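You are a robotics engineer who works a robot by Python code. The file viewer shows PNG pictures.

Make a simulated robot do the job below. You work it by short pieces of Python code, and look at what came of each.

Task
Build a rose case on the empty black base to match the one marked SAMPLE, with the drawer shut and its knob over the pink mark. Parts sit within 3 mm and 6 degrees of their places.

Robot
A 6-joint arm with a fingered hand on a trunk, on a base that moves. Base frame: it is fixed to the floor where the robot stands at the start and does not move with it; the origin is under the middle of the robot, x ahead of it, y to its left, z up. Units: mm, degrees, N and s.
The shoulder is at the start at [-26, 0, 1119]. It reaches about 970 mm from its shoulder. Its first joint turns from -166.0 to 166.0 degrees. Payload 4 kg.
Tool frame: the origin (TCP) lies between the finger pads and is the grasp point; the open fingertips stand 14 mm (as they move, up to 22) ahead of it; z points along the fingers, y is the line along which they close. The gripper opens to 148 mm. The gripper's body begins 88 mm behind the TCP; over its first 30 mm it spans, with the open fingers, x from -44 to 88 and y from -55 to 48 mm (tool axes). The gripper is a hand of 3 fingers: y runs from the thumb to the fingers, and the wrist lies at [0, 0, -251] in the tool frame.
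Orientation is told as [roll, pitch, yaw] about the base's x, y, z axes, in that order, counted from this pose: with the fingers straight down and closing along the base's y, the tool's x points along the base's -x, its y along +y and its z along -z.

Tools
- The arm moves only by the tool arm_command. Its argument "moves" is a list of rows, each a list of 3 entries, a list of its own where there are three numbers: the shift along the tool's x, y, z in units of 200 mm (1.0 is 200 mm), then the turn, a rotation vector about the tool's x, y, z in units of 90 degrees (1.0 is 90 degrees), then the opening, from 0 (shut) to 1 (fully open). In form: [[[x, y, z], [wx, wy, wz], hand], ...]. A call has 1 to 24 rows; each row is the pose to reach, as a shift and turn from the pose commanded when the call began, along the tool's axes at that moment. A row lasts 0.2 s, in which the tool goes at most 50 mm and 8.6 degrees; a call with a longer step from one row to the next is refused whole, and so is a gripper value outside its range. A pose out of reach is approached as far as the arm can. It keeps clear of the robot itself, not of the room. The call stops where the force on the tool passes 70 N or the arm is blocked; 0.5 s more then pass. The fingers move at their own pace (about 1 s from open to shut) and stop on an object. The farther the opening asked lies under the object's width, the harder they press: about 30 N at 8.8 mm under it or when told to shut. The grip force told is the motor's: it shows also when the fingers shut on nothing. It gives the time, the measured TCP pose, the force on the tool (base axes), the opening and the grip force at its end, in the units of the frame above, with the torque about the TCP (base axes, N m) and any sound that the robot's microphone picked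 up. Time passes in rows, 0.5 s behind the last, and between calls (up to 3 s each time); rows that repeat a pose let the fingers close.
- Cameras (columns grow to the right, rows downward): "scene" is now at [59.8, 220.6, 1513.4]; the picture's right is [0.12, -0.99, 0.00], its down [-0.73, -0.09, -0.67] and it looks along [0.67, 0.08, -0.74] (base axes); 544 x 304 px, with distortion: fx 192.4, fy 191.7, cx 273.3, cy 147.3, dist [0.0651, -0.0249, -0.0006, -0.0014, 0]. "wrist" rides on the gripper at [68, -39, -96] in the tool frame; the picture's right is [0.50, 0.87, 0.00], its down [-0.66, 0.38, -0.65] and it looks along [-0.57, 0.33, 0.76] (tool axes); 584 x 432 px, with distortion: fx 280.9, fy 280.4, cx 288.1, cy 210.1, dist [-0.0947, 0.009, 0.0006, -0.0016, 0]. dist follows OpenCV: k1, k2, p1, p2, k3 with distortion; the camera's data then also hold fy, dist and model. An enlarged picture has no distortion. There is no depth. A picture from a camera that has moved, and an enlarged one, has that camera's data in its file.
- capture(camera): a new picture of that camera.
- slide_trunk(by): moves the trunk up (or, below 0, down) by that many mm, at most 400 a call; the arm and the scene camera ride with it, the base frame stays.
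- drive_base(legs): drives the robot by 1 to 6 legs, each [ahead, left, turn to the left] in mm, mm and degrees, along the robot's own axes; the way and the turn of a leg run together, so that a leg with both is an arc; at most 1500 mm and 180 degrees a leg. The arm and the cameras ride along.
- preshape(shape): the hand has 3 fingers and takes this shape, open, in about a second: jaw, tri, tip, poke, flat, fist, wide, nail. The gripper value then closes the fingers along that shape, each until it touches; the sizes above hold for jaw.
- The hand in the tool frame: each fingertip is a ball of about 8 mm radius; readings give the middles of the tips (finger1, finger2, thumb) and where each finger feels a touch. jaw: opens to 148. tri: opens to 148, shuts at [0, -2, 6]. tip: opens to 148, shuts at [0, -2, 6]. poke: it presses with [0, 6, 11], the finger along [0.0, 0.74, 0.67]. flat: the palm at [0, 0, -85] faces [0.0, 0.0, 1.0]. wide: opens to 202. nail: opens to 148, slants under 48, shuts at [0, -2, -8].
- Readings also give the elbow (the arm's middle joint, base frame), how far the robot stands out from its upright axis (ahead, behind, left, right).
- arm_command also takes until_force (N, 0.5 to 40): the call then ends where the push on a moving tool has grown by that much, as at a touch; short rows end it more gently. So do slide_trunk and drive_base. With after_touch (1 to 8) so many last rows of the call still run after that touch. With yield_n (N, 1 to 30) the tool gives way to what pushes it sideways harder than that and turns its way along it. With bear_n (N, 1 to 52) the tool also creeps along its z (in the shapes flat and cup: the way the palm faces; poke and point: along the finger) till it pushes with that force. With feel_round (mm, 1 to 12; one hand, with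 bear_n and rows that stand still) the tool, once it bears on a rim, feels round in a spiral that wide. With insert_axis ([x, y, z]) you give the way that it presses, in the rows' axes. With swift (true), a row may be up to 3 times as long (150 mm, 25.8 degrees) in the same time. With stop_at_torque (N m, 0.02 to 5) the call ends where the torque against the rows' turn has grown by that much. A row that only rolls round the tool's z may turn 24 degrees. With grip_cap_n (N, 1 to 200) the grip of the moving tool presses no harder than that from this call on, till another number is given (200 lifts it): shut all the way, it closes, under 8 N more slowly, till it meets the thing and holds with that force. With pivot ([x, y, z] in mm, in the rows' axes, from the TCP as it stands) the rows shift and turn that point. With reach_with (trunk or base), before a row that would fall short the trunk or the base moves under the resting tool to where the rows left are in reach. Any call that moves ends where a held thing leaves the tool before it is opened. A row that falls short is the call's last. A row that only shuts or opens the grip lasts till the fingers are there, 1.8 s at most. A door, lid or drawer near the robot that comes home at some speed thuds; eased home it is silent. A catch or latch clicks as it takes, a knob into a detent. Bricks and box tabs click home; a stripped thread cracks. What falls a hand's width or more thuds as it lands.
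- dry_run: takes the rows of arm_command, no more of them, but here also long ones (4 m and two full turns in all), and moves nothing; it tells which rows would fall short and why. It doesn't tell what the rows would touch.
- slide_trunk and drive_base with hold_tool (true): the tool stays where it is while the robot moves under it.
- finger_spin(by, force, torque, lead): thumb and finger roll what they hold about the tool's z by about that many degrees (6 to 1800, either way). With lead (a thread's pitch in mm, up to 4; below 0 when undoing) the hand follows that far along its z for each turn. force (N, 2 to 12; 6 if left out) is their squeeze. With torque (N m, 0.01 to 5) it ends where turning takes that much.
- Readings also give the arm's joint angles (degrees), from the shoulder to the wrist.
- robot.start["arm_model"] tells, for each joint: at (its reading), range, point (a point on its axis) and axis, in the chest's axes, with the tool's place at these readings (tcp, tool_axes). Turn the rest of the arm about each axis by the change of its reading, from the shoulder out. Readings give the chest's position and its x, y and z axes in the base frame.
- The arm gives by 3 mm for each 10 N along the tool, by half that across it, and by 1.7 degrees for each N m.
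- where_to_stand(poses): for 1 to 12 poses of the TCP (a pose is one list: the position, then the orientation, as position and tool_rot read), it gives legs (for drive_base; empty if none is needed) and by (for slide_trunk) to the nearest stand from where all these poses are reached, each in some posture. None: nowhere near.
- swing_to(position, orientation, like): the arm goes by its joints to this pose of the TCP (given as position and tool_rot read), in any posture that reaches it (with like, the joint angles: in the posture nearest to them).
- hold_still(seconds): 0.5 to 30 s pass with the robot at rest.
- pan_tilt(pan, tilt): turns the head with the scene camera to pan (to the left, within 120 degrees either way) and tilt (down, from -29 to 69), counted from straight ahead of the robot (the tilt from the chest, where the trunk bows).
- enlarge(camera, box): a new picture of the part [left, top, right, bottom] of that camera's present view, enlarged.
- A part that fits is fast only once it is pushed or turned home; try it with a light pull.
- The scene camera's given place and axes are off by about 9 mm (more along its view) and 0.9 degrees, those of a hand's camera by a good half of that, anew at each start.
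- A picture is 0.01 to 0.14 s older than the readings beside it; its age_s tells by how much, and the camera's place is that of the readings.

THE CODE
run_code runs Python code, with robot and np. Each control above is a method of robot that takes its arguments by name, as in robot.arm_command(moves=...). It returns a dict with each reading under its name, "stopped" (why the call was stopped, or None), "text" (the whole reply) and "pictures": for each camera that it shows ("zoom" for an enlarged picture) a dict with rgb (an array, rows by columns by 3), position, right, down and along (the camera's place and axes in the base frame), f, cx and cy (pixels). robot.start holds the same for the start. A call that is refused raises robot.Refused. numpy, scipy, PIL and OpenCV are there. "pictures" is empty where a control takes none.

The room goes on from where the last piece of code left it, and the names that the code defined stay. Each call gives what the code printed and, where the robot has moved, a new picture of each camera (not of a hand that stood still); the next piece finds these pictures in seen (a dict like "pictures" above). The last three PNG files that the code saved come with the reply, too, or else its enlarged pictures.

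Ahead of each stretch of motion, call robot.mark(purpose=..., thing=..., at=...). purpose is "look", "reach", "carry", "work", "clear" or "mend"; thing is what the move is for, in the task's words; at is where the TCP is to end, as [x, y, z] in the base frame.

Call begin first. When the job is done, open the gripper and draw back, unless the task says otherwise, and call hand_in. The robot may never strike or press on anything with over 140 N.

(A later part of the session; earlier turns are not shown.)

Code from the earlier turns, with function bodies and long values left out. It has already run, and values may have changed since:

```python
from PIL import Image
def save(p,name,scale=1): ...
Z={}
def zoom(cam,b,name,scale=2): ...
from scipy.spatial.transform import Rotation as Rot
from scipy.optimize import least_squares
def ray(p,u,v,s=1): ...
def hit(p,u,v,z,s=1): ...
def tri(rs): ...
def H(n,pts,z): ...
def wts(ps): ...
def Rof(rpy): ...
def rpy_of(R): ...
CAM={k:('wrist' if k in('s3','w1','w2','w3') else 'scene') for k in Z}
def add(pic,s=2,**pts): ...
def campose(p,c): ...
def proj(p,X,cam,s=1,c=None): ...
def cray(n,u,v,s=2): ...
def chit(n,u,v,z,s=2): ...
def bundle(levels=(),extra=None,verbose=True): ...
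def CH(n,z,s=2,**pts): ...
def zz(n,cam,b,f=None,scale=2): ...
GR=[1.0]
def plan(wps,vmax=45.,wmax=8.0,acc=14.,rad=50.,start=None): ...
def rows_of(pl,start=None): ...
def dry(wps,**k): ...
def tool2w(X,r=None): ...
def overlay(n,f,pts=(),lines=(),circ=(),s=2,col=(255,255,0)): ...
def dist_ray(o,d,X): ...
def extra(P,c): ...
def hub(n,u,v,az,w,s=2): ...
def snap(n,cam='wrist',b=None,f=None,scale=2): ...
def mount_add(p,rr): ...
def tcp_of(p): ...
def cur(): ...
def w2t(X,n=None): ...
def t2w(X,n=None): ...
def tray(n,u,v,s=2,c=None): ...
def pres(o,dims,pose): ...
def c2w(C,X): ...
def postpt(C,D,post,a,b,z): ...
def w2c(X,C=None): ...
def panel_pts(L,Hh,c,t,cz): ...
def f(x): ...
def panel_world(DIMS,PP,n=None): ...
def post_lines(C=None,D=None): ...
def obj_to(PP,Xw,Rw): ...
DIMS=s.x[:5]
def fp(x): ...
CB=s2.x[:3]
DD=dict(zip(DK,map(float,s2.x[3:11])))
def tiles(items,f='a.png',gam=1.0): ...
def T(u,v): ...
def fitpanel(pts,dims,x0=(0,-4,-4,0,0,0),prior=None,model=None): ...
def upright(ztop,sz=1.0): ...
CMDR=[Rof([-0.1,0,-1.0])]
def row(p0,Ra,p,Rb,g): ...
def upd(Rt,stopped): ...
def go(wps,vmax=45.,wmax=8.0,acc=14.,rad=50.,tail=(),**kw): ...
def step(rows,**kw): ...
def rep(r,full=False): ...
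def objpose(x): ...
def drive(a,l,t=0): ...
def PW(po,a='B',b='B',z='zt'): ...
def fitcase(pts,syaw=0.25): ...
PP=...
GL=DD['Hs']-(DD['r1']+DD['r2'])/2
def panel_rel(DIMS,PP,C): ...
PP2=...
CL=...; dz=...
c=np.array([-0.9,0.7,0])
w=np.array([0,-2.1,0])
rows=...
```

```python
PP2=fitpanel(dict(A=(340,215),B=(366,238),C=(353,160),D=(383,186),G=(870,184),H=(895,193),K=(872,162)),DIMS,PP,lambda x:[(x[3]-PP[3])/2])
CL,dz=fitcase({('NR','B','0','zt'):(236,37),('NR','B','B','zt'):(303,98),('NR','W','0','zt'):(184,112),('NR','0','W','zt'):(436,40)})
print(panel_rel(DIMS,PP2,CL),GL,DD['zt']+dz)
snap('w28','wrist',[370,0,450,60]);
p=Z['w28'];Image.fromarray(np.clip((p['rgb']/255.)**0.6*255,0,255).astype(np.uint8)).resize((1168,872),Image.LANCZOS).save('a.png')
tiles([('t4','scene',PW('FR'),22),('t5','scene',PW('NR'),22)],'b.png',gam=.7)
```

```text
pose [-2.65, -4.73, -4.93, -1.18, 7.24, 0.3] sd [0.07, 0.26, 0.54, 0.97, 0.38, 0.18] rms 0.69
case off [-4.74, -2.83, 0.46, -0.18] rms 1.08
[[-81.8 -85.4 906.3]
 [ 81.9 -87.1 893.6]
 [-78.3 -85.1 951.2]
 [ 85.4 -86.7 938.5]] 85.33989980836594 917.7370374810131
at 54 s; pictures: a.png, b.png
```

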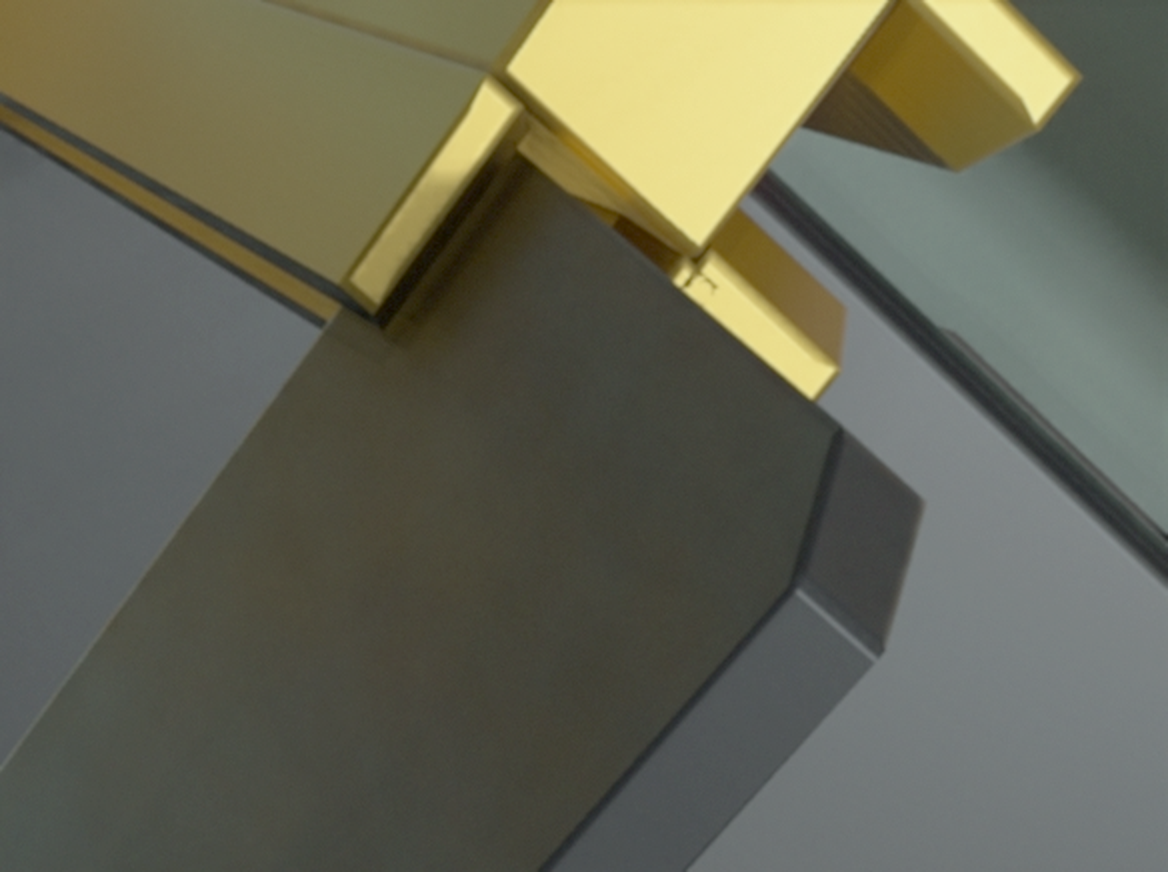

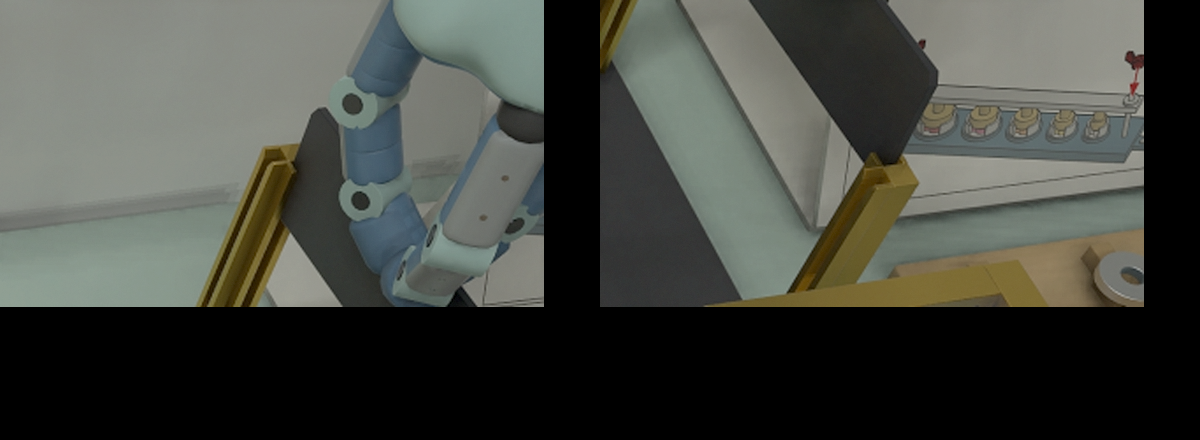

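```python
def up(n,box,f,k=4,gam=.7):
    p=Z[n];im=Image.fromarray(np.clip((p['rgb']/255.)**gam*255,0,255).astype(np.uint8)).crop(box);im.resize((im.width*k,im.height*k),Image.BICUBIC).save(f)
up('t4',(180,80,420,280),'a.png')
tiles([('t2','wrist',PW('FR',z='zb'),49),('t3','wrist',PW('FL'),49),('t6','wrist',PW('NL',z='zb'),49),('t7','wrist',PW('FR'),49)],'b.png',gam=.7)
```

```text
at 54 s; pictures: a.png, b.png
```

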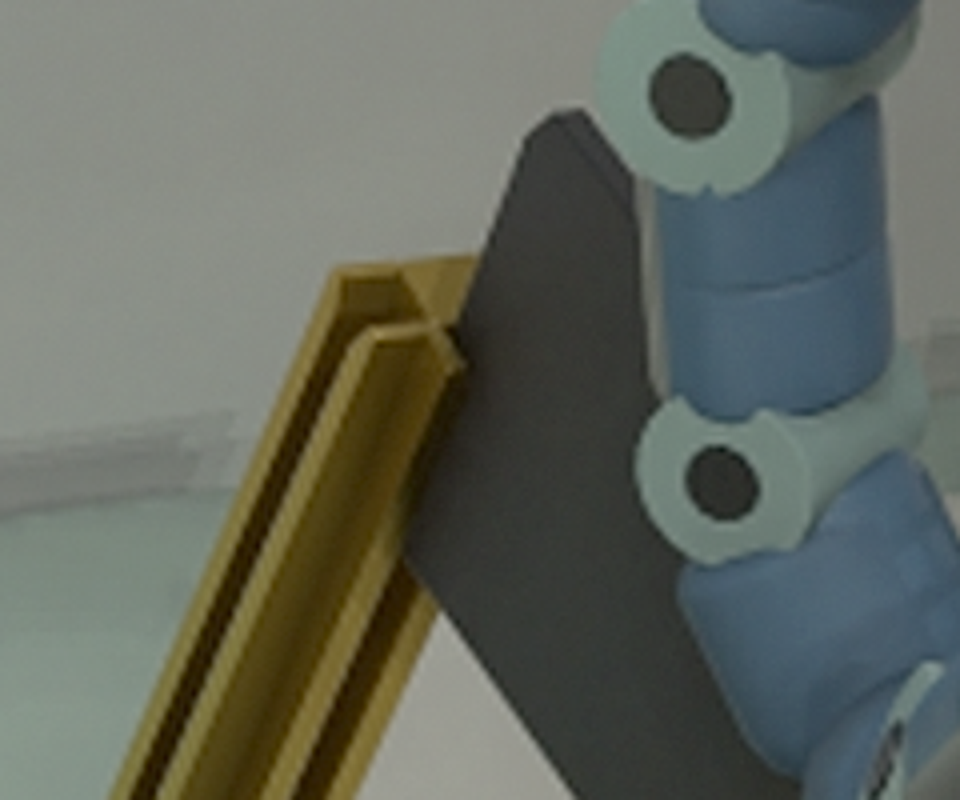

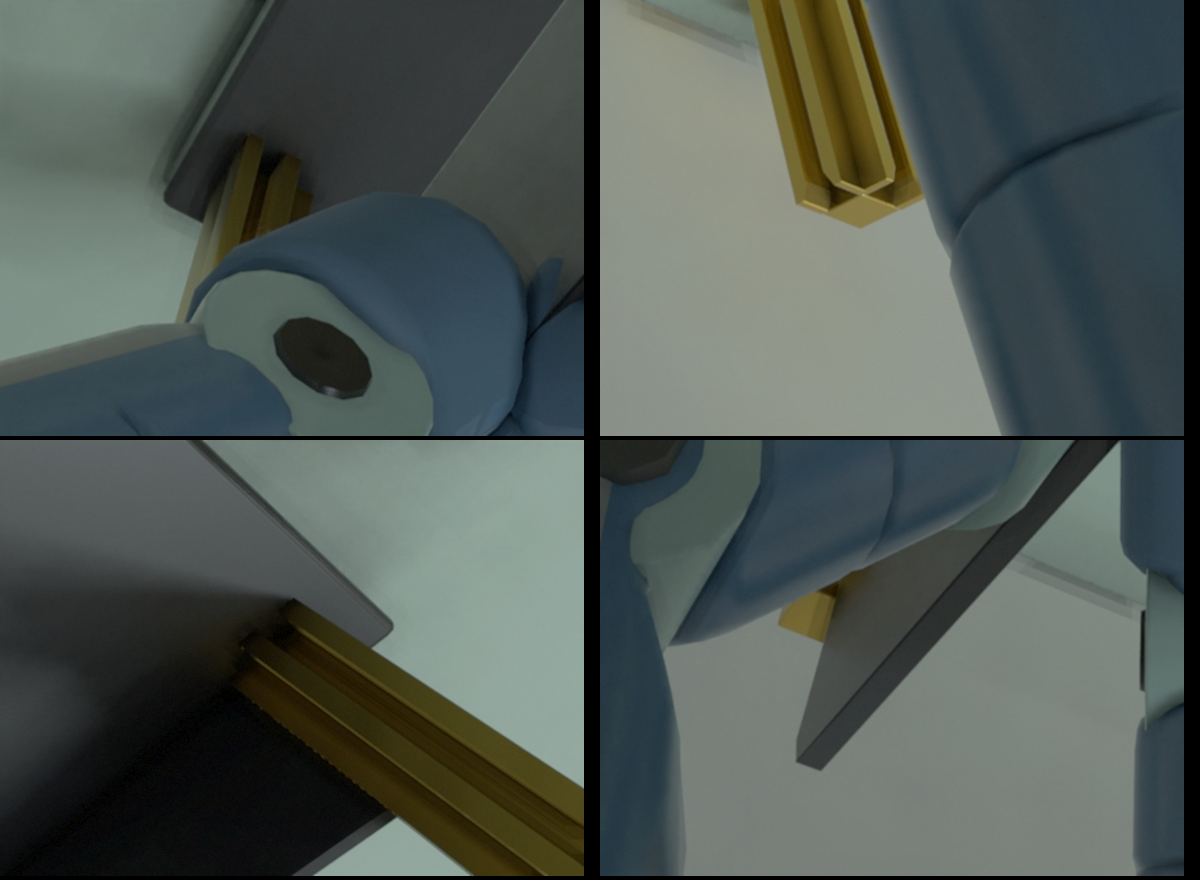

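```python
CL,dz=fitcase({('FR','W','0','zb'):(248,134),('FR','W','r1','zb'):(264,140),('FR','W','r2','zb'):(285,154),('FR','W','I','zb'):(301,160),('FL','0','0','zt'):(861,228),('FL','B','B','zt'):(864,195),('FL','0','W','zt'):(797,204),('NL','0','W','zb'):(295,600),('NL','I','W','zb'):(242,649),('FR','0','0','zt'):(779,624)},syaw=1)
print(panel_rel(DIMS,PP2,CL))
print('scene now: FR top (0,W)',chit('t4',(180+333/4)*2+.5,(80+268/4)*2+.5,DD['zt']),'model',postpt(CB,DD,'FR','0','W','zt'))
print('NR outer',chit('t5',(918-600)*2,182*2,DD['zt']),postpt(CB,DD,'NR','0','0','zt'))
print(Z['t4']['position'],Z['s13']['position'])
print('before (stand A)',chit('s13',858,68,DD['zt']),chit('s8',859,306,DD['zt']))
```

```text
case off [-3.18, -3.75, -0.37, -1.28] rms 1.23
[[-81.8 -86.1 906.3]
 [ 81.9 -84.6 893.6]
 [-78.3 -85.7 951.2]
 [ 85.4 -84.2 938.5]]
scene now: FR top (0,W) [ 947.9 -296.   917.3] model [ 952.3 -291.9  917.3]
NR outer [ 766.4 -303.8  917.3] [ 772.  -303.9  917.3]
[ 317.2  208.  1501.3] [ 312.8  283.8 1501.4]
before (stand A) [ 951.3 -292.   917.3] [ 771.1 -303.3  917.3]
at 54 s; pictures: none, as the robot has not moved
```

```python
robot.mark(purpose='mend',thing='dark wall panel 2, cocked in its grooves',at=[855,-299,946])
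p0,Rt=cur();piv=t2w([79.5,-4,40])[0];Q=Rot.from_euler('y',-4.4,degrees=True).as_matrix()
d=piv+Q@(p0-piv)-p0+[0.4,0,0];print(d)
r=step([(d*k,None,[0,-4.4*k,0]) for k in (.2,.4,.6,.8,1)],grip_cap_n=28)
tiles([('t1','wrist',t2w([76,-4,10])[0],60),('t2','wrist',t2w([-78,-4,0])[0],49)],gam=.7)
```

```text
[-3.2  0.   5.8]
t 55.0 tcp [ 854.5 -298.7  945.9] [-1.76, -7.56, -1.25] | read [852.7, -297.7, 946.3] F [-0.3, -1.0, 0.1] T [-0.04, -0.02, -0.02] w 2.9 ff 27.8 stop None 
  q [28.3, 46.9, 0.0, 61.5, 6.5, 57.2, -119.7] tips [[5.0, 3.0, 4.7], [-5.0, 4.5, 3.7], [-0.3, -9.7, 4.3]] {'touch': [None, None, [-0.2, -4.0, 5.2]]}
at 55 s; pictures: scene, wrist, a.png
```

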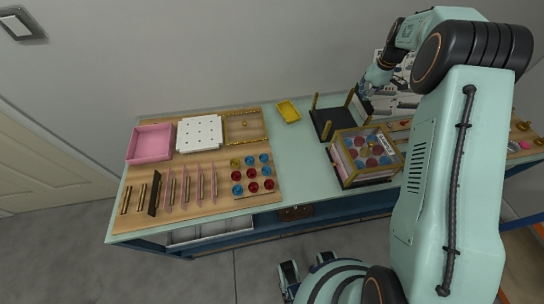

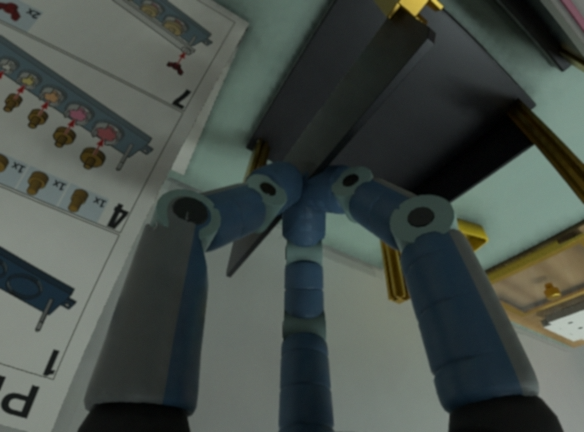

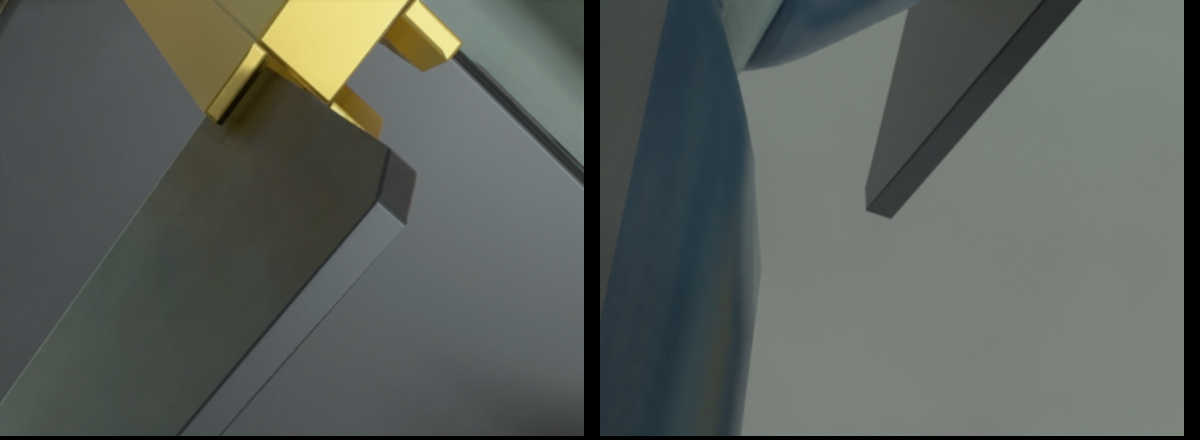

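```python
CB=CB+[-2.5,-3.0,-1.2]
PP2=fitpanel(dict(A=(377,203),B=(406,225),C=(388,148),D=(417,172),G=(866,210),H=(891,219),K=(865,189)),DIMS,PP,lambda x:[(x[3]-PP[3])/2])
CL,dz=fitcase({('NR','B','0','zt'):(259,40),('NR','B','B','zt'):(329,102),('NR','W','0','zt'):(205,113),('NR','0','W','zt'):(462,46)})
print(panel_rel(DIMS,PP2,CL),GL,DD['zt']+dz)
```

```text
pose [-2.64, -4.83, -6.05, 1.07, 5.69, -0.01] sd [0.09, 0.25, 0.53, 0.97, 0.39, 0.19] rms 0.73
case off [-1.2, -2.05, 0.66, -0.02] rms 0.53
[[-81.  -86.3 904.7]
 [ 83.1 -84.9 910.1]
 [-82.5 -84.1 949.7]
 [ 81.6 -82.7 955. ]] 85.33989980836594 917.9367120625471
at 55 s; pictures: none, as the robot has not moved
```

```python
robot.mark(purpose='carry',thing='dark wall panel 2',at=[856,-300,840])
p0,Rt=cur();piv=t2w([-2.6,-4,39])[0];w=np.array([1.5,1.8,0]);Q=Rot.from_rotvec(np.radians(w)).as_matrix()
d=piv+Q@(p0-piv)-p0+[-0.1,0,0];print(d)
rows=[(d*k+[0,0,-3*k],None,w*k) for k in (.33,.66,1)]+[(d+[0,0,-z],None,w) for z in np.linspace(6,42,10)]
r=step(rows,until_force=4)
tiles([('t1','wrist',t2w([76,-4,10])[0],60),('t2','wrist',t2w([-78,-4,0])[0],49)],gam=.7)
```

```text
[ 1.1 -1.   0.3]
t 58.0 tcp [ 854.9 -299.1  904.9] [-0.46, -5.73, -1.39] | read [854.9, -298.8, 904.4] F [-0.5, 0.7, -0.4] T [0.0, 0.01, -0.01] w 2.9 ff 28.3 stop None 
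  q [28.3, 52.1, 0.0, 58.2, 7.0, 57.6, -119.9] tips [[5.0, 3.0, 4.7], [-5.0, 4.5, 3.7], [-0.3, -9.7, 4.3]] {'touch': [None, None, [0.8, -3.8, 5.2]]}
at 58 s; pictures: scene, wrist, a.png
```

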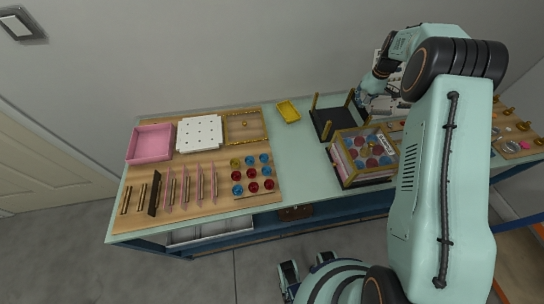

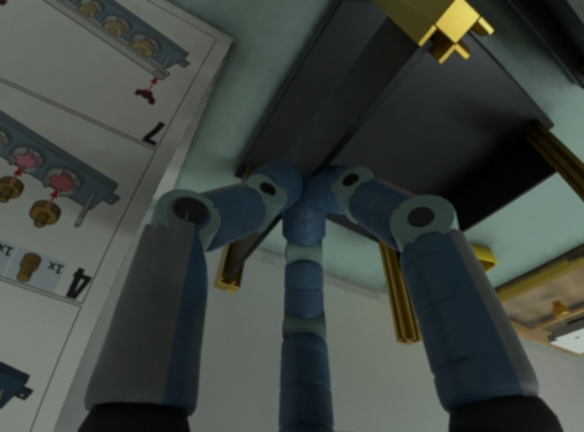

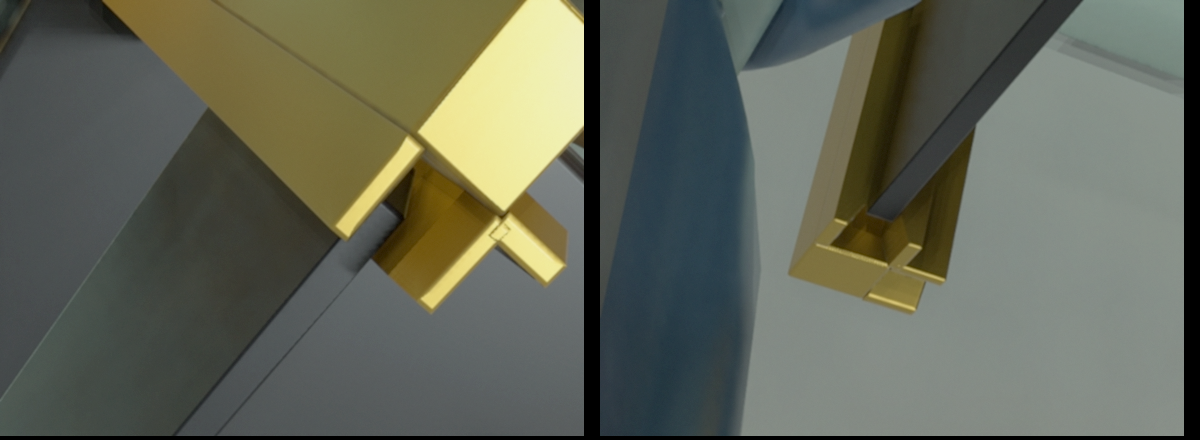

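```python
keep=[(T(u,v),k) for k,(u,v) in {('NR','B','0','zt'):(415,133),('NR','B','B','zt'):(502,213),('NR','W','0','zt'):(335,232),('NR','W','I','zt'):(432,313),('FR','0','0','zt'):(789,273),('FR','0','W','zt'):(913,314),('FR','W','0','zt'):(836,218),('FR','B','B','zt'):(889,266)}.items()]
for (n,u,v),k in keep: print(k,np.round(w2c(chit(n,u,v,DD['zt']))[0,:2],1),np.round(w2c(postpt(CB,DD,*k))[0,:2],1))
r=step([([0,0,-z],None) for z in np.linspace(4,70,15)],until_force=5)
tiles([('t1','wrist',t2w([76,-4,10])[0],70),('t2','wrist',t2w([-78,-4,0])[0],49)],gam=.7)
```

```text
('NR', 'B', '0', 'zt') [-84.1 -91.8] [-81.8 -90.1]
('NR', 'B', 'B', 'zt') [-84.1 -83.6] [-81.8 -81.8]
('NR', 'W', '0', 'zt') [-78.  -91.6] [-75.7 -90.1]
('NR', 'W', 'I', 'zt') [-78.1 -82.3] [-75.7 -80.7]
('FR', '0', '0', 'zt') [ 85.7 -91.6] [ 90.1 -90.1]
('FR', '0', 'W', 'zt') [ 86.1 -76.8] [ 90.1 -75.7]
('FR', 'W', '0', 'zt') [ 71.4 -91.5] [ 75.7 -90.1]
('FR', 'B', 'B', 'zt') [ 77.5 -83.2] [ 81.8 -81.8]
t 61.7 tcp [ 855.9 -299.5  839.6] [-0.42, -5.76, -1.42] | read [854.8, -298.3, 840.2] F [-0.7, -1.2, 0.7] T [0.0, 0.04, -0.06] w 3.0 ff 27.5 stop stopped in row 15: the force on the tool changed by as much as was asked; the commanded pose now lies on the row's line, as far along as the tool got 
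  q [28.0, 57.7, 0.0, 58.2, 7.4, 52.0, -120.4] tips [[5.0, 3.0, 4.7], [-5.0, 4.5, 3.7], [-0.3, -9.7, 4.3]] {'touch': [None, None, [0.1, -4.0, 4.8]]}
at 62 s; pictures: scene, wrist, a.png
```

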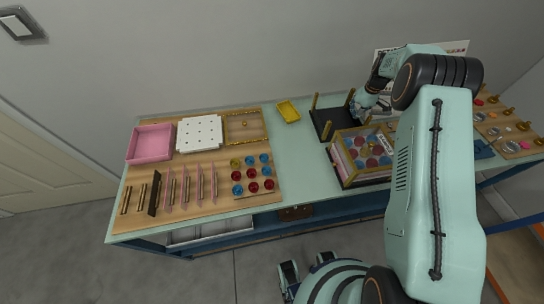

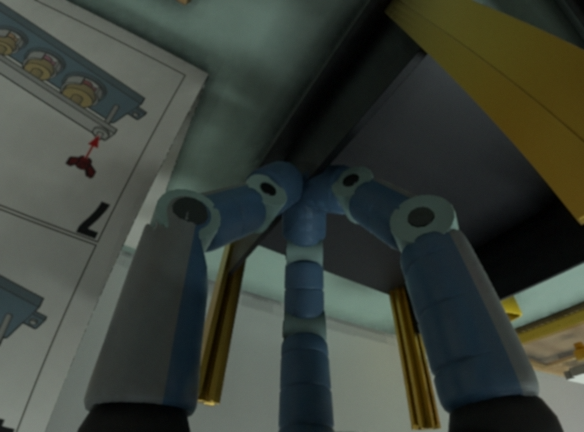

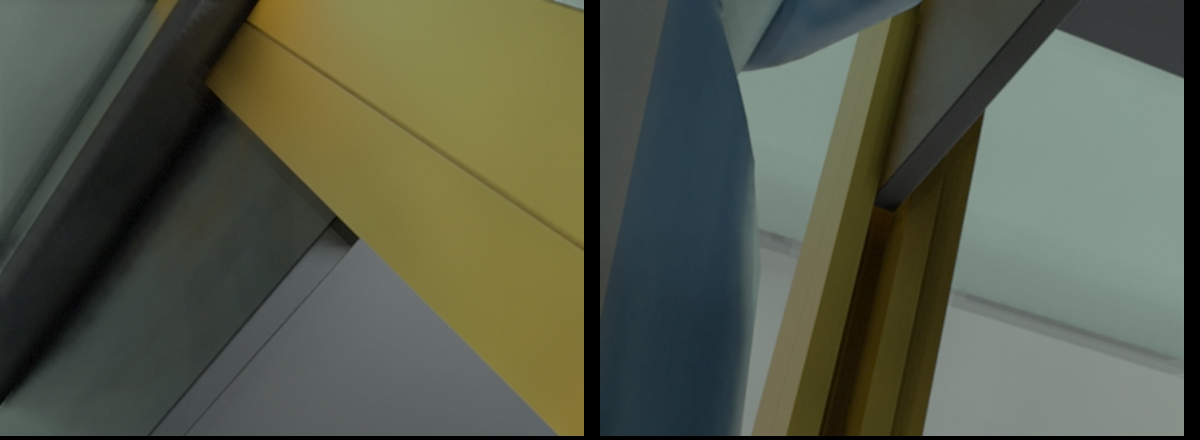

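```python
p=cur()[0]
robot.mark(purpose='clear',thing='dark wall panel 2',at=[856,-299,975])
r=step([([0,0,0],26)])
robot.mark(purpose='reach',thing='dark wall panel 3',at=[663,546,837])
r=go([(p+[0,0,140],[0,-3,-1],None),([800,-60,990],[0,0,-0.7],None),([675,450,965],None,None),([662.5,546.5,882],None,30)],rad=40)
tiles([('t1','wrist',[584,543.5,830],49),('t2','wrist',[741.5,541.6,835],49)],gam=.7)
```

```text
t 63.1 tcp [ 854.2 -299.5  838.4] [-0.42, -5.74, -1.37] | read [855.3, -299.2, 840.2] F [-0.1, 0.1, 0.7] T [0.01, -0.04, -0.02] w 24.8 ff 0.2 stop None 
  q [28.0, 57.5, 0.0, 58.6, 7.5, 51.7, -120.5] tips [[17.7, 10.9, 6.2], [-18.1, 11.1, 5.8], [0.5, -20.8, 5.7]] {'mean force': [-0.17, 0.32, 0.5]}
t 69.2 tcp [662.6 551.4 884.7] [-0.1, 0.03, -0.77] | read [663.8, 549.6, 885.4] F [0.8, -0.3, -0.6] T [-0.01, 0.02, 0.01] w 28.6 ff 0.0 stop None 
  q [-52.3, 59.2, 0.0, 51.2, -6.9, 65.1, -34.3] tips [[19.2, 11.4, 5.4], [-18.7, 10.6, 5.2], [-0.5, -22.8, 6.2]] {}
at 69 s; pictures: scene, wrist, a.png
```

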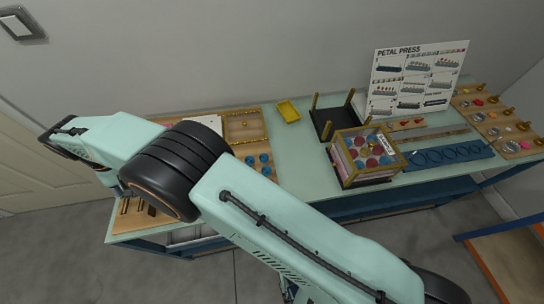

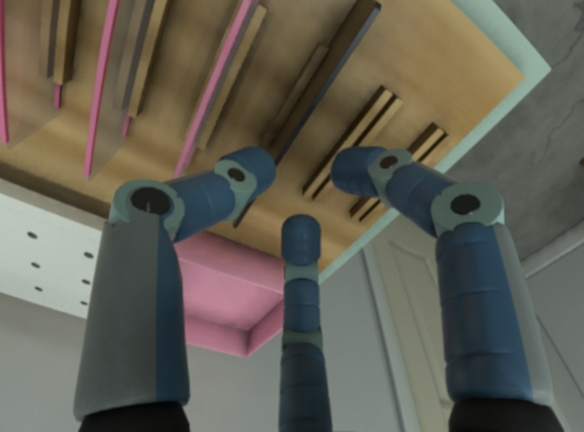

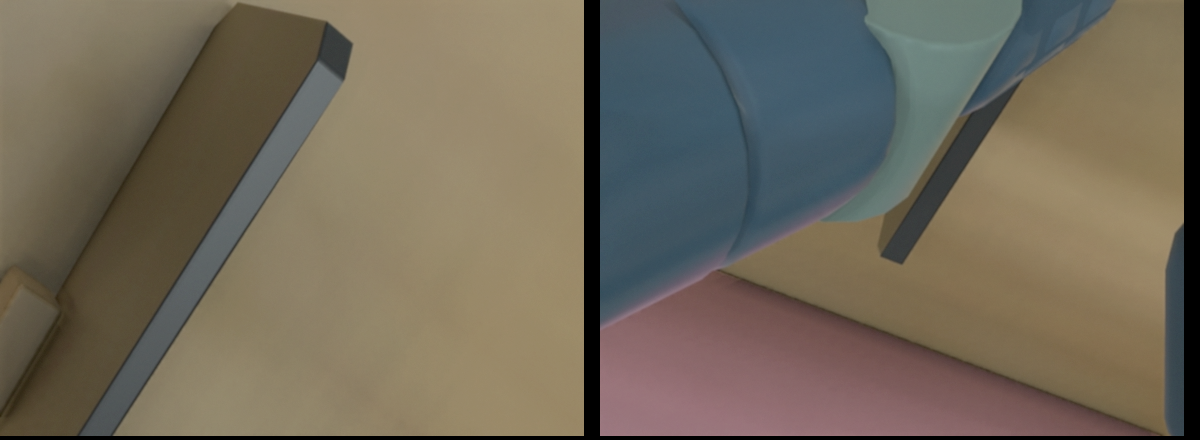

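```python
x=fitpanel(dict(A=(318,59),B=(344,79),C=(327,22),D=(353,43),E=(238,3),F=(216,26),G=(881,256),H=(902,264),K=(879,246)),DIMS,(0,-4,40,0,0,0),upright(841.2))
X,Ro=objpose(x);print(X,rpy_of(Ro))
snap('s15','scene',[300,80,372,150],'a.png')
Rg=Rof([0,0,rpy_of(Ro)[2]]);pg=X-Rg@[0,-4.0,-4]
r=go([(pg+[0,0,20],Rg,None),(pg,Rg,25)],vmax=14,acc=7,rad=8,tail=[0],grip_cap_n=26)
```

```text
pose [-0.82, -7.62, 43.93, -0.23, -0.18, -0.04] sd [0.05, 0.07, 0.16, 0.15, 0.1, 0.05] rms 0.48
[663.3 543.7 840.8] [ 0.1 -0.2 -0.7]
t 71.7 tcp [664.1 543.9 833.9] [0.0, 0.04, -0.61] | read [663.1, 542.7, 833.4] F [-0.4, 1.1, 0.4] T [0.05, -0.03, 0.03] w 0.0 ff 26.0 stop None 
  q [-51.4, 62.2, 0.0, 53.6, -7.2, 59.4, -34.5] tips [[5.8, 5.9, 6.3], [-5.6, 4.8, 6.6], [0.1, -10.2, 5.8]] {'touch': [[2.8, 0.6, 6.9], [-4.3, 0.6, 7.3], [0.3, -3.5, 6.1]]}
at 72 s; pictures: scene, wrist, a.png
```

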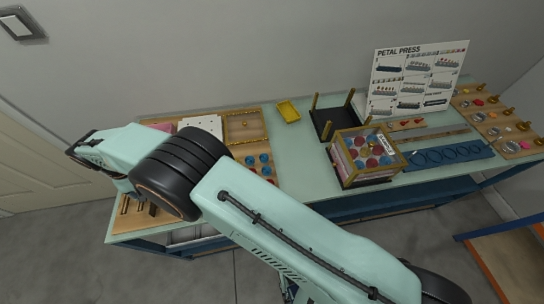

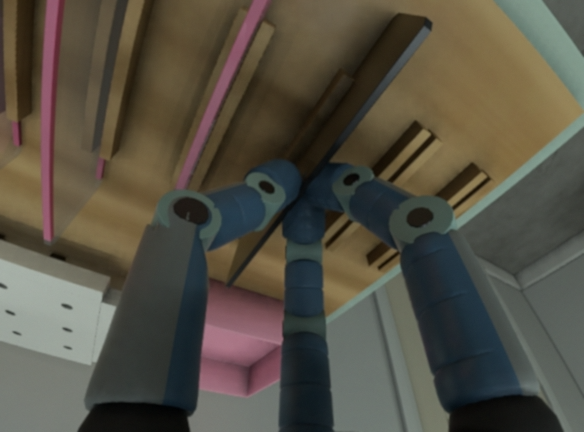

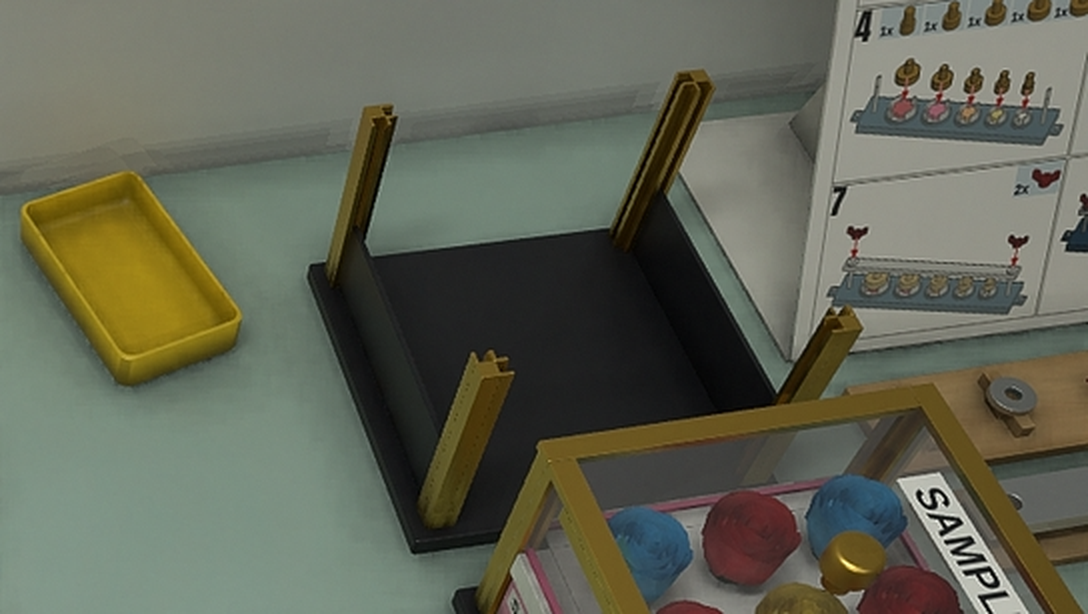

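```python
def fitcase2(n,pts,s=2):
    def g(x): return np.concatenate([(proj(Z[n],postpt(CB+[x[0],x[1],x[2]],DD,*k),CAM[n],s)[0]-uv)/2 for k,uv in pts.items()])
    so=least_squares(g,np.zeros(3));print(CB+so.x,np.sqrt(np.mean(so.fun**2)));return CB+so.x
CB=fitcase2('s15',{('FL','0','0','zt'):(364,107),('FR','0','0','zt'):(707,69),('NL','0','0','zt'):(481,378),('NR','0','0','zt'):(863,328)})
CMDP=[np.array([663.5,543.3,833.8])];LONG=[False]
def cmd_start():
    e=cur()[0]-CMDP[0];return cur()[0]-(0.68 if LONG[0] else 0.33)*e
def go(wps,vmax=45.,wmax=8.0,acc=14.,rad=50.,tail=(),**kw):
    st=(cmd_start(),CMDR[0]);p00=st[0];pl=plan(wps,vmax,wmax,acc,rad,start=st)
    pl+= [(pl[-1][0],pl[-1][1],g/148.) for g in tail]
    i=0;nch=-(-len(pl)//24);per=-(-len(pl)//nch)
    while i<len(pl):
        ch=pl[i:i+per];r=robot.arm_command(moves=rows_of(ch,st),**kw);GR[0]=ch[-1][2];i+=per
        if r['stopped']: break
        st=(ch[-1][0],ch[-1][1])
    rep(r);upd(ch[-1][1],r['stopped'])
    CMDP[0]=cur()[0] if r['stopped'] else ch[-1][0];LONG[0]=np.linalg.norm(CMDP[0]-p00)>150
    print('  err',cur()[0]-ch[-1][0]);return r
_step=step
def step(rows,**kw):
    p0=cmd_start();r=_step(rows,**kw);CMDP[0]=cur()[0] if r['stopped'] else p0+np.array(rows[-1][0],float);LONG[0]=False;return r
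_drive=drive
def drive(a,l,t=0):
    e=cur()[0]-cmd_start();r=_drive(a,l,t);CMDP[0]=cur()[0]-(0 if r['stopped'] else e/0.68);LONG[0]=True;return r
p=cur()[0]
robot.mark(purpose='carry',thing='dark wall panel 3',at=[947,-222,840])
wp=[(p+[0,0,80],None,None),([715,400,980],[0,0,-10],None),([860,100,985],[0,0,-80],None),([905,-5,978],[0,0,-92],None)]
r=go(wp,rad=45)
if not r['stopped']: r=drive(-4,-215)
```

```text
[ 859.7 -216.7   -2.3] 0.8741417021747664
t 76.1 tcp [906.2  -5.7 978.6] [-0.28, 0.08, -91.73] | read [907.3, -6.1, 979.0] F [0.2, -0.3, 0.3] T [0.01, 0.04, -0.01] w 0.6 ff 25.8 stop None 
  q [1.9, 46.4, 0.0, 54.8, 0.4, 71.2, -0.1] tips [[5.0, 5.3, 4.3], [-4.7, 5.6, 5.3], [-0.2, -7.6, 3.7]] {'touch': [None, None, [-0.1, -3.8, 4.6]]}
  err [ 1.2 -0.7  0.6]
t 78.7 tcp [ 902.6 -220.2  979.4] [-0.13, -0.01, -91.91] | read [900.9, -220.4, 979.8] F [-0.3, -0.3, -0.9] T [0.01, 0.0, -0.02] w 0.6 ff 26.0 stop None 
  q [1.8, 46.4, 0.0, 54.8, 0.3, 71.1, -0.1] tips [[5.0, 5.3, 4.3], [-4.7, 5.6, 5.3], [-0.2, -7.6, 3.7]] {'touch': [None, None, [-0.4, -2.8, 5.4]]}
[262.0, -198.8, 0.1] [208.3, -199.2, 1122.4] [0.9904, -0.0007, -0.1382]
at 79 s; pictures: scene, wrist
```

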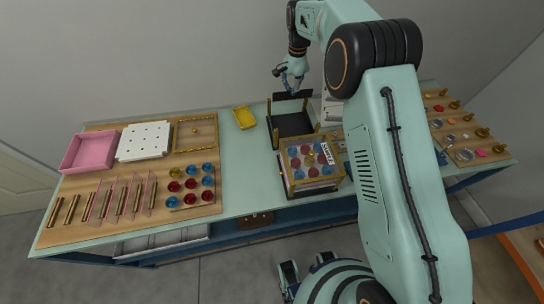

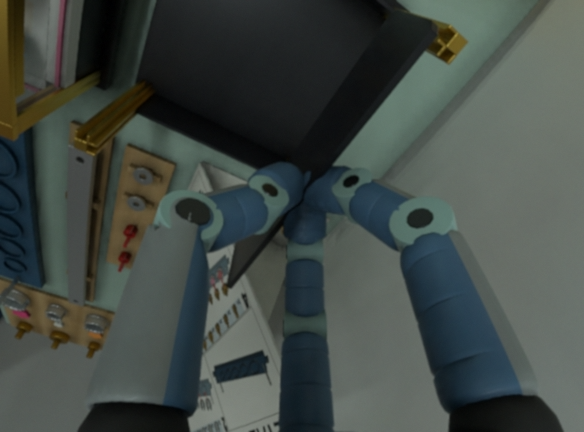

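```python
tiles([('t1','wrist',t2w([80,-4,10])[0],60),('t2','wrist',t2w([-80,-4,0])[0],49),('t3','wrist',PW('NR'),49),('t4','wrist',t2w([0,0,5])[0],70)],gam=.6)
```

```text
at 79 s; pictures: a.png
```

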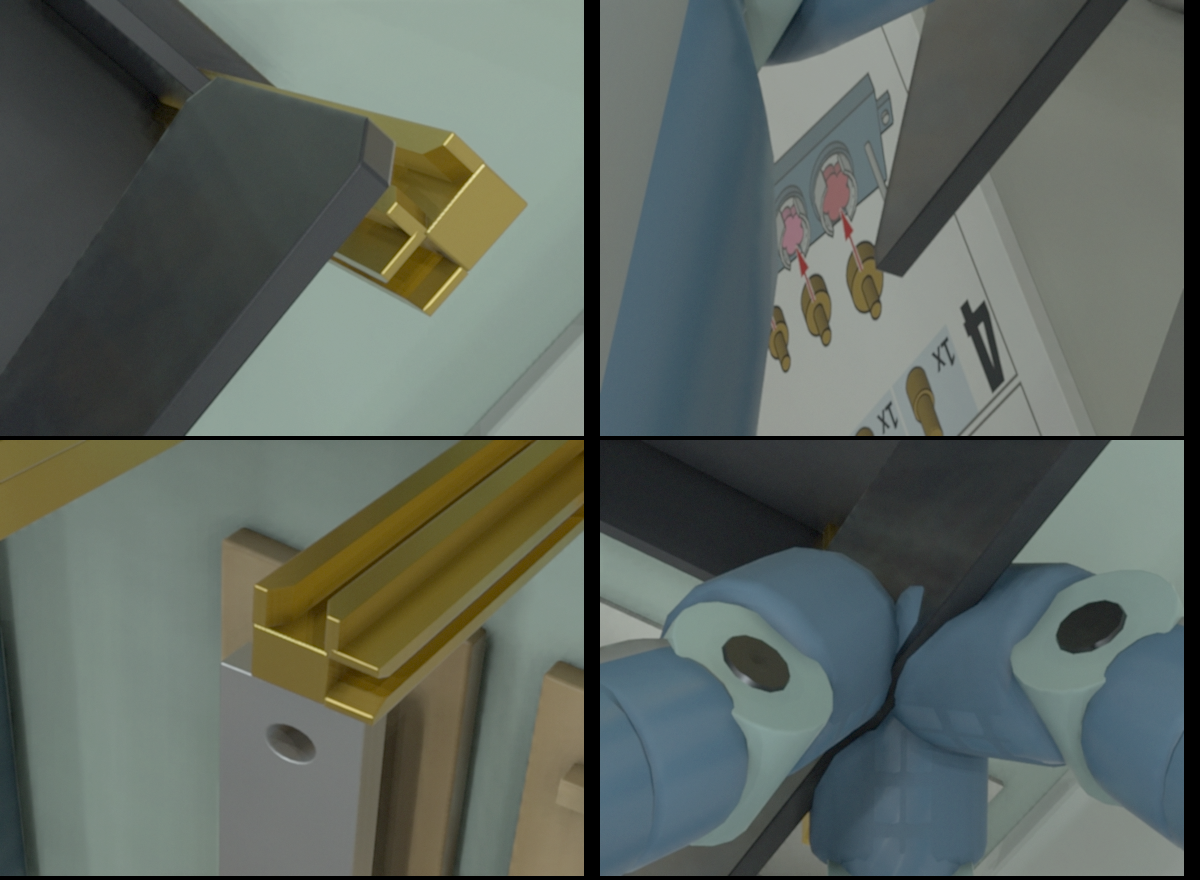

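```python
PP=fitpanel(dict(A=(361,161),B=(390,186),C=(367,118),D=(394,142),E=(218,77),F=(188,102),G=(877,268),H=(903,276),K=(876,252)),DIMS)
CL,dz=fitcase({('FL','0','0','zt'):(527,204),('FL','B','B','zt'):(426,234),('FL','W','0','zt'):(452,133),('FL','0','W','zt'):(431,316),('NR','0','0','zt'):(253,674),('NR','B','B','zt'):(329,654),('NR','0','W','zt'):(254,586),('NR','W','0','zt'):(372,724)},syaw=.5)
X=c2w(CL,[GL,-0.85,DD['zt']+dz+4+DIMS[1]])[0]
p,R=obj_to(PP,X,Rof([0,0,CL[2]-90]));print(p,rpy_of(R))
dry([(p,R,None),(p-[0,0,122],R,None)],vmax=20)
```

```text
pose [0.0, -3.24, -7.71, -0.92, 0.11, 0.25] sd [0.07, 0.08, 0.16, 0.16, 0.12, 0.06] rms 0.91
case off [1.57, 3.6, -0.13, 0.31] rms 1.0
[ 949.7 -217.1  958.4] [ -0.9  -0.1 -91.8]
10 rows; every row is in reach
fingertips at the last pose, as now bent (base frame): [[954.0, -213.0, 831.0], [954.0, -223.0, 830.0], [941.0, -218.0, 831.0]]
at 79 s; pictures: scene, wrist
```

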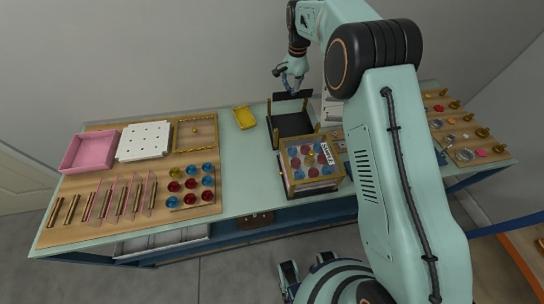

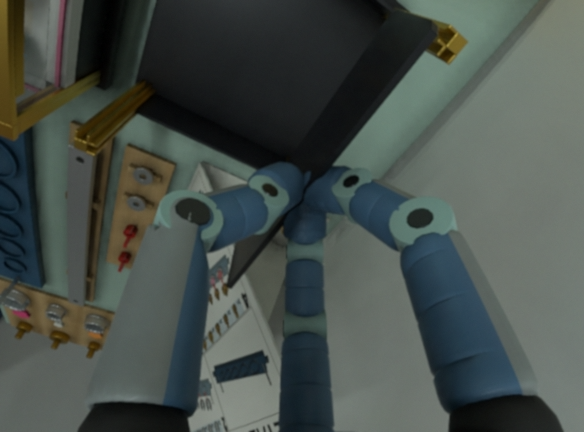

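```python
Rp=Rot.from_rotvec(np.radians(PP[3:])).as_matrix()
R=Rof([0.2,-0.1,CL[2]-90+PP[5]]);Xb=c2w(CL,[GL,-0.85,DD['zt']+dz+4])[0];p=Xb-R@(Rp@[0,0,DIMS[1]]+PP[:3]);print(p)
r=go([(p+[-6,0,8],R,None),(p,R,None)],vmax=12,acc=5,rad=6)
tiles([('t1','wrist',t2w([80,-4,30])[0],49),('t2','wrist',PW('FR',z='zb'),49),('t3','wrist',PW('NR'),49),('t4','scene',c2w(CB,[85,0,925])[0],30)],gam=.7)
```

```text
[ 948.9 -217.   958.5]
t 80.2 tcp [ 948.6 -218.2  959.7] [0.19, -0.14, -91.45] | read [948.5, -217.7, 959.2] F [0.7, 0.3, -0.7] T [-0.01, 0.02, 0.01] w 0.6 ff 26.1 stop None 
  q [1.4, 60.7, 0.0, 29.3, 0.1, 81.9, -0.1] tips [[5.0, 5.3, 4.3], [-4.7, 5.6, 5.3], [-0.2, -7.6, 3.7]] {'touch': [None, None, [0.7, -4.0, 5.1]]}
  err [-0.3 -1.2  1.2]
at 80 s; pictures: scene, wrist, a.png
```

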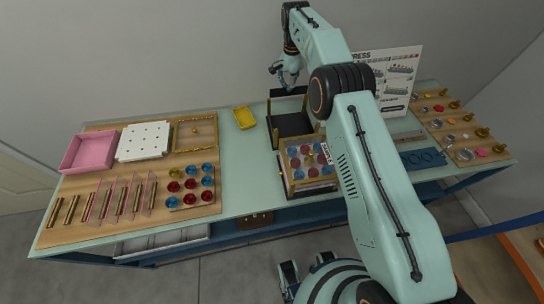

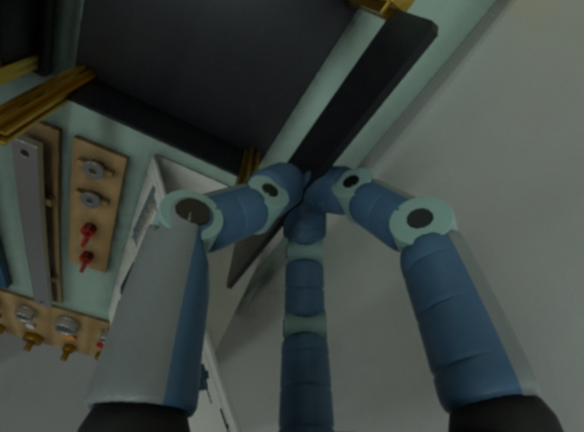

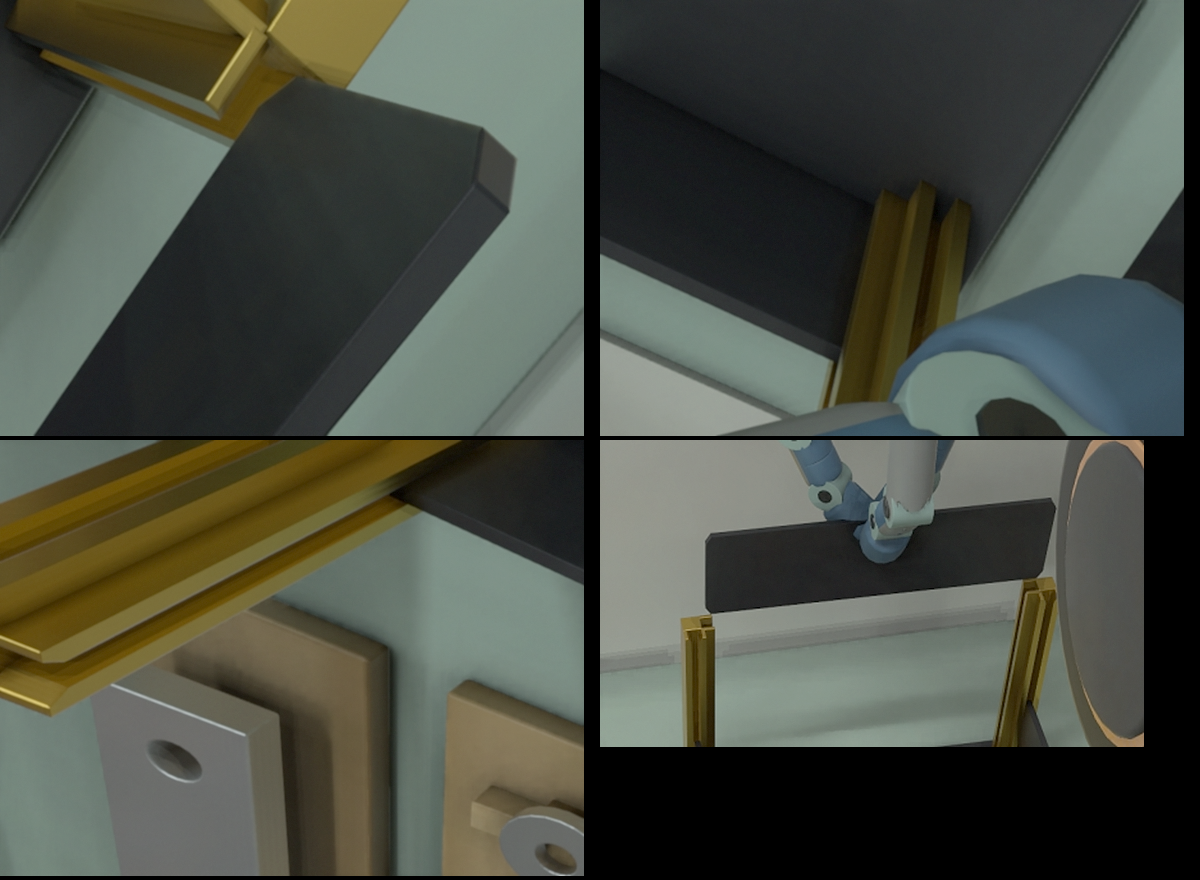

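```python
CB=CL.copy()
PP=fitpanel(dict(A=(474,181),B=(509,211),C=(482,127),D=(517,158),E=(297,77),F=(263,106)),DIMS,PP,lambda x,P0=PP:(x-P0)/[.2,.2,.3,.3,.15,.08])
CL,dz=fitcase({('FL','B','B','zt'):(268,33),('FL','I','W','zt'):(205,102),('FL','B','W','zt'):(217,110),('FR','I','W','zb'):(921,180),('FR','r2','W','zb'):(936,186),('FR','r1','W','zb'):(957,198),('FR','0','W','zb'):(972,205),('NR','W','0','zt'):(52,715),('NR','W','I','zt'):(41,649)})
print(panel_rel(DIMS,PP,CL),GL,DD['zt']+dz)
for k,uv in {('FL','B','B','zt'):(268,33),('FL','I','W','zt'):(205,102)}.items(): print(w2c(chit(*T(*uv),DD['zt']+dz),CL),w2c(postpt(CL,DD,*k),CL))
```

```text
pose [0.01, -3.22, -7.69, -0.97, 0.21, 0.25] sd [0.05, 0.14, 0.25, 0.12, 0.08, 0.07] rms 0.58
case off [-0.3, 0.18, 0.35, -0.05] rms 0.64
[[ 84.9  80.  922.5]
 [ 85.9 -84.2 922.2]
 [ 84.   80.  967.5]
 [ 85.  -84.2 967.3]] 85.33989980836594 917.6264499233307
[[ 81.8  81.8 917.6]] [[ 81.8  81.8 917.3]]
[[ 80.6  75.7 917.6]] [[ 80.7  75.7 917.3]]
at 80 s; pictures: none, as the robot has not moved
```

```python
r=step([([0,0.7,-2],None,[0,0,-0.2]),([0,1.25,-4],None,[0,0,-0.35])],until_force=2.5)
tiles([('t1','wrist',t2w([80,-4,30])[0],49),('t4','scene',c2w(CB,[85,0,925])[0],30)],gam=.7)
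```

```text
t 81.0 tcp [ 949.3 -216.1  955. ] [0.16, -0.14, -91.75] | read [949.2, -217.6, 953.6] F [0.2, -0.1, -0.3] T [-0.01, -0.02, -0.01] w 0.6 ff 26.0 stop None 
  q [1.3, 60.8, 0.0, 29.8, 0.1, 81.2, 0.5] tips [[5.0, 5.3, 4.3], [-4.7, 5.6, 5.3], [-0.2, -7.6, 3.7]] {'touch': [None, None, [0.4, -2.3, 5.0]]}
at 81 s; pictures: scene, wrist, a.png
```

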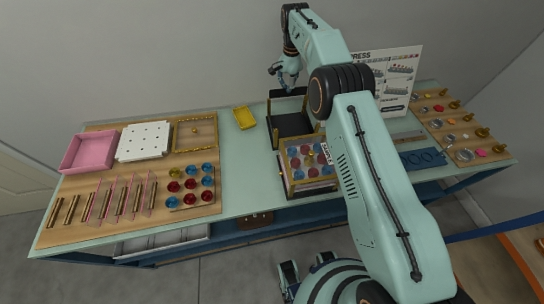

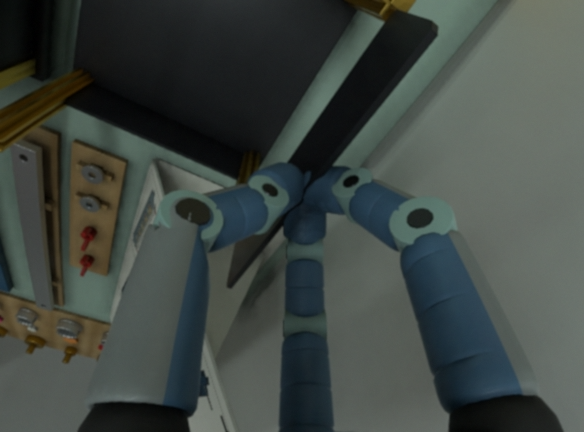

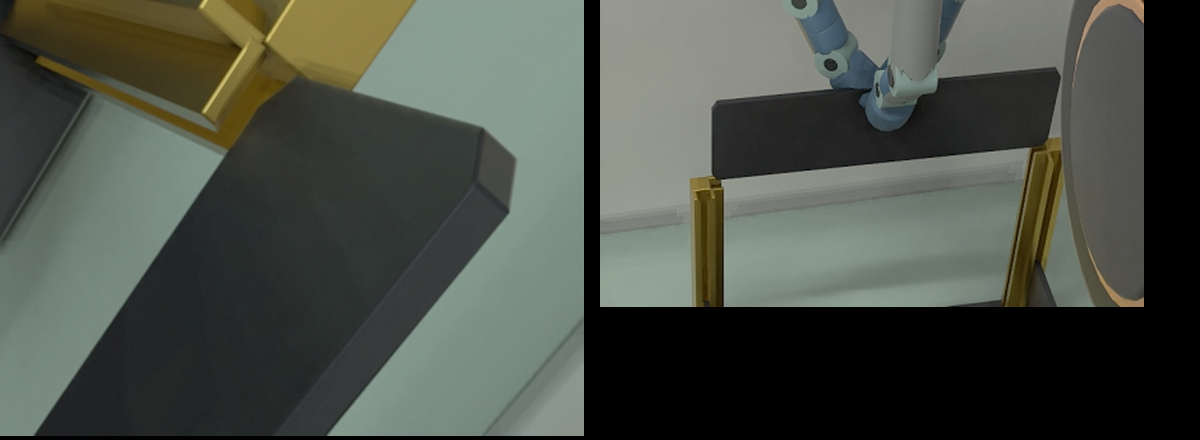

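```python
CL,dz=fitcase({('FL','B','B','zt'):(265,41),('FL','I','W','zt'):(201,113),('FL','B','W','zt'):(213,121)},syaw=.05)
q=panel_rel(DIMS,PP,CL);print(q,DD['zt']+dz)
ey=81.25-q[0,1];ex=GL-q[0,0];print(ex,ey)
if abs(ey)<0.9 and abs(ex)<1:
    r=step([([ex*.5,ey,-z],None) for z in (0.5,2,4,6,9,12,16,20,25,30,35,40,45,50)],until_force=2.5)
```

```text
case off [-0.26, 1.23, 0.07, 0.0] rms 0.37
[[ 86.   81.  917.7]
 [ 86.  -83.2 917.5]
 [ 85.1  81.  962.8]
 [ 85.1 -83.2 962.6]] 917.3526014419962
-0.6334572985319511 0.20042005036918908
t 84.0 tcp [ 950.1 -216.4  923.1] [0.39, -0.19, -91.81] | read [949.7, -217.9, 921.9] F [1.7, 0.1, 0.9] T [0.0, -0.02, 0.0] w 0.7 ff 26.1 stop stopped in row 12: the force on the tool changed by as much as was asked; the commanded pose now lies on the row's line, as far along as the tool got 
  q [1.2, 61.8, 0.0, 33.0, 0.1, 76.9, 0.6] tips [[5.0, 5.3, 4.3], [-4.7, 5.6, 5.3], [-0.6, -6.4, 4.9]] {'touch': [None, None, [0.3, -3.0, 4.0]]}
at 84 s; pictures: scene, wrist
```

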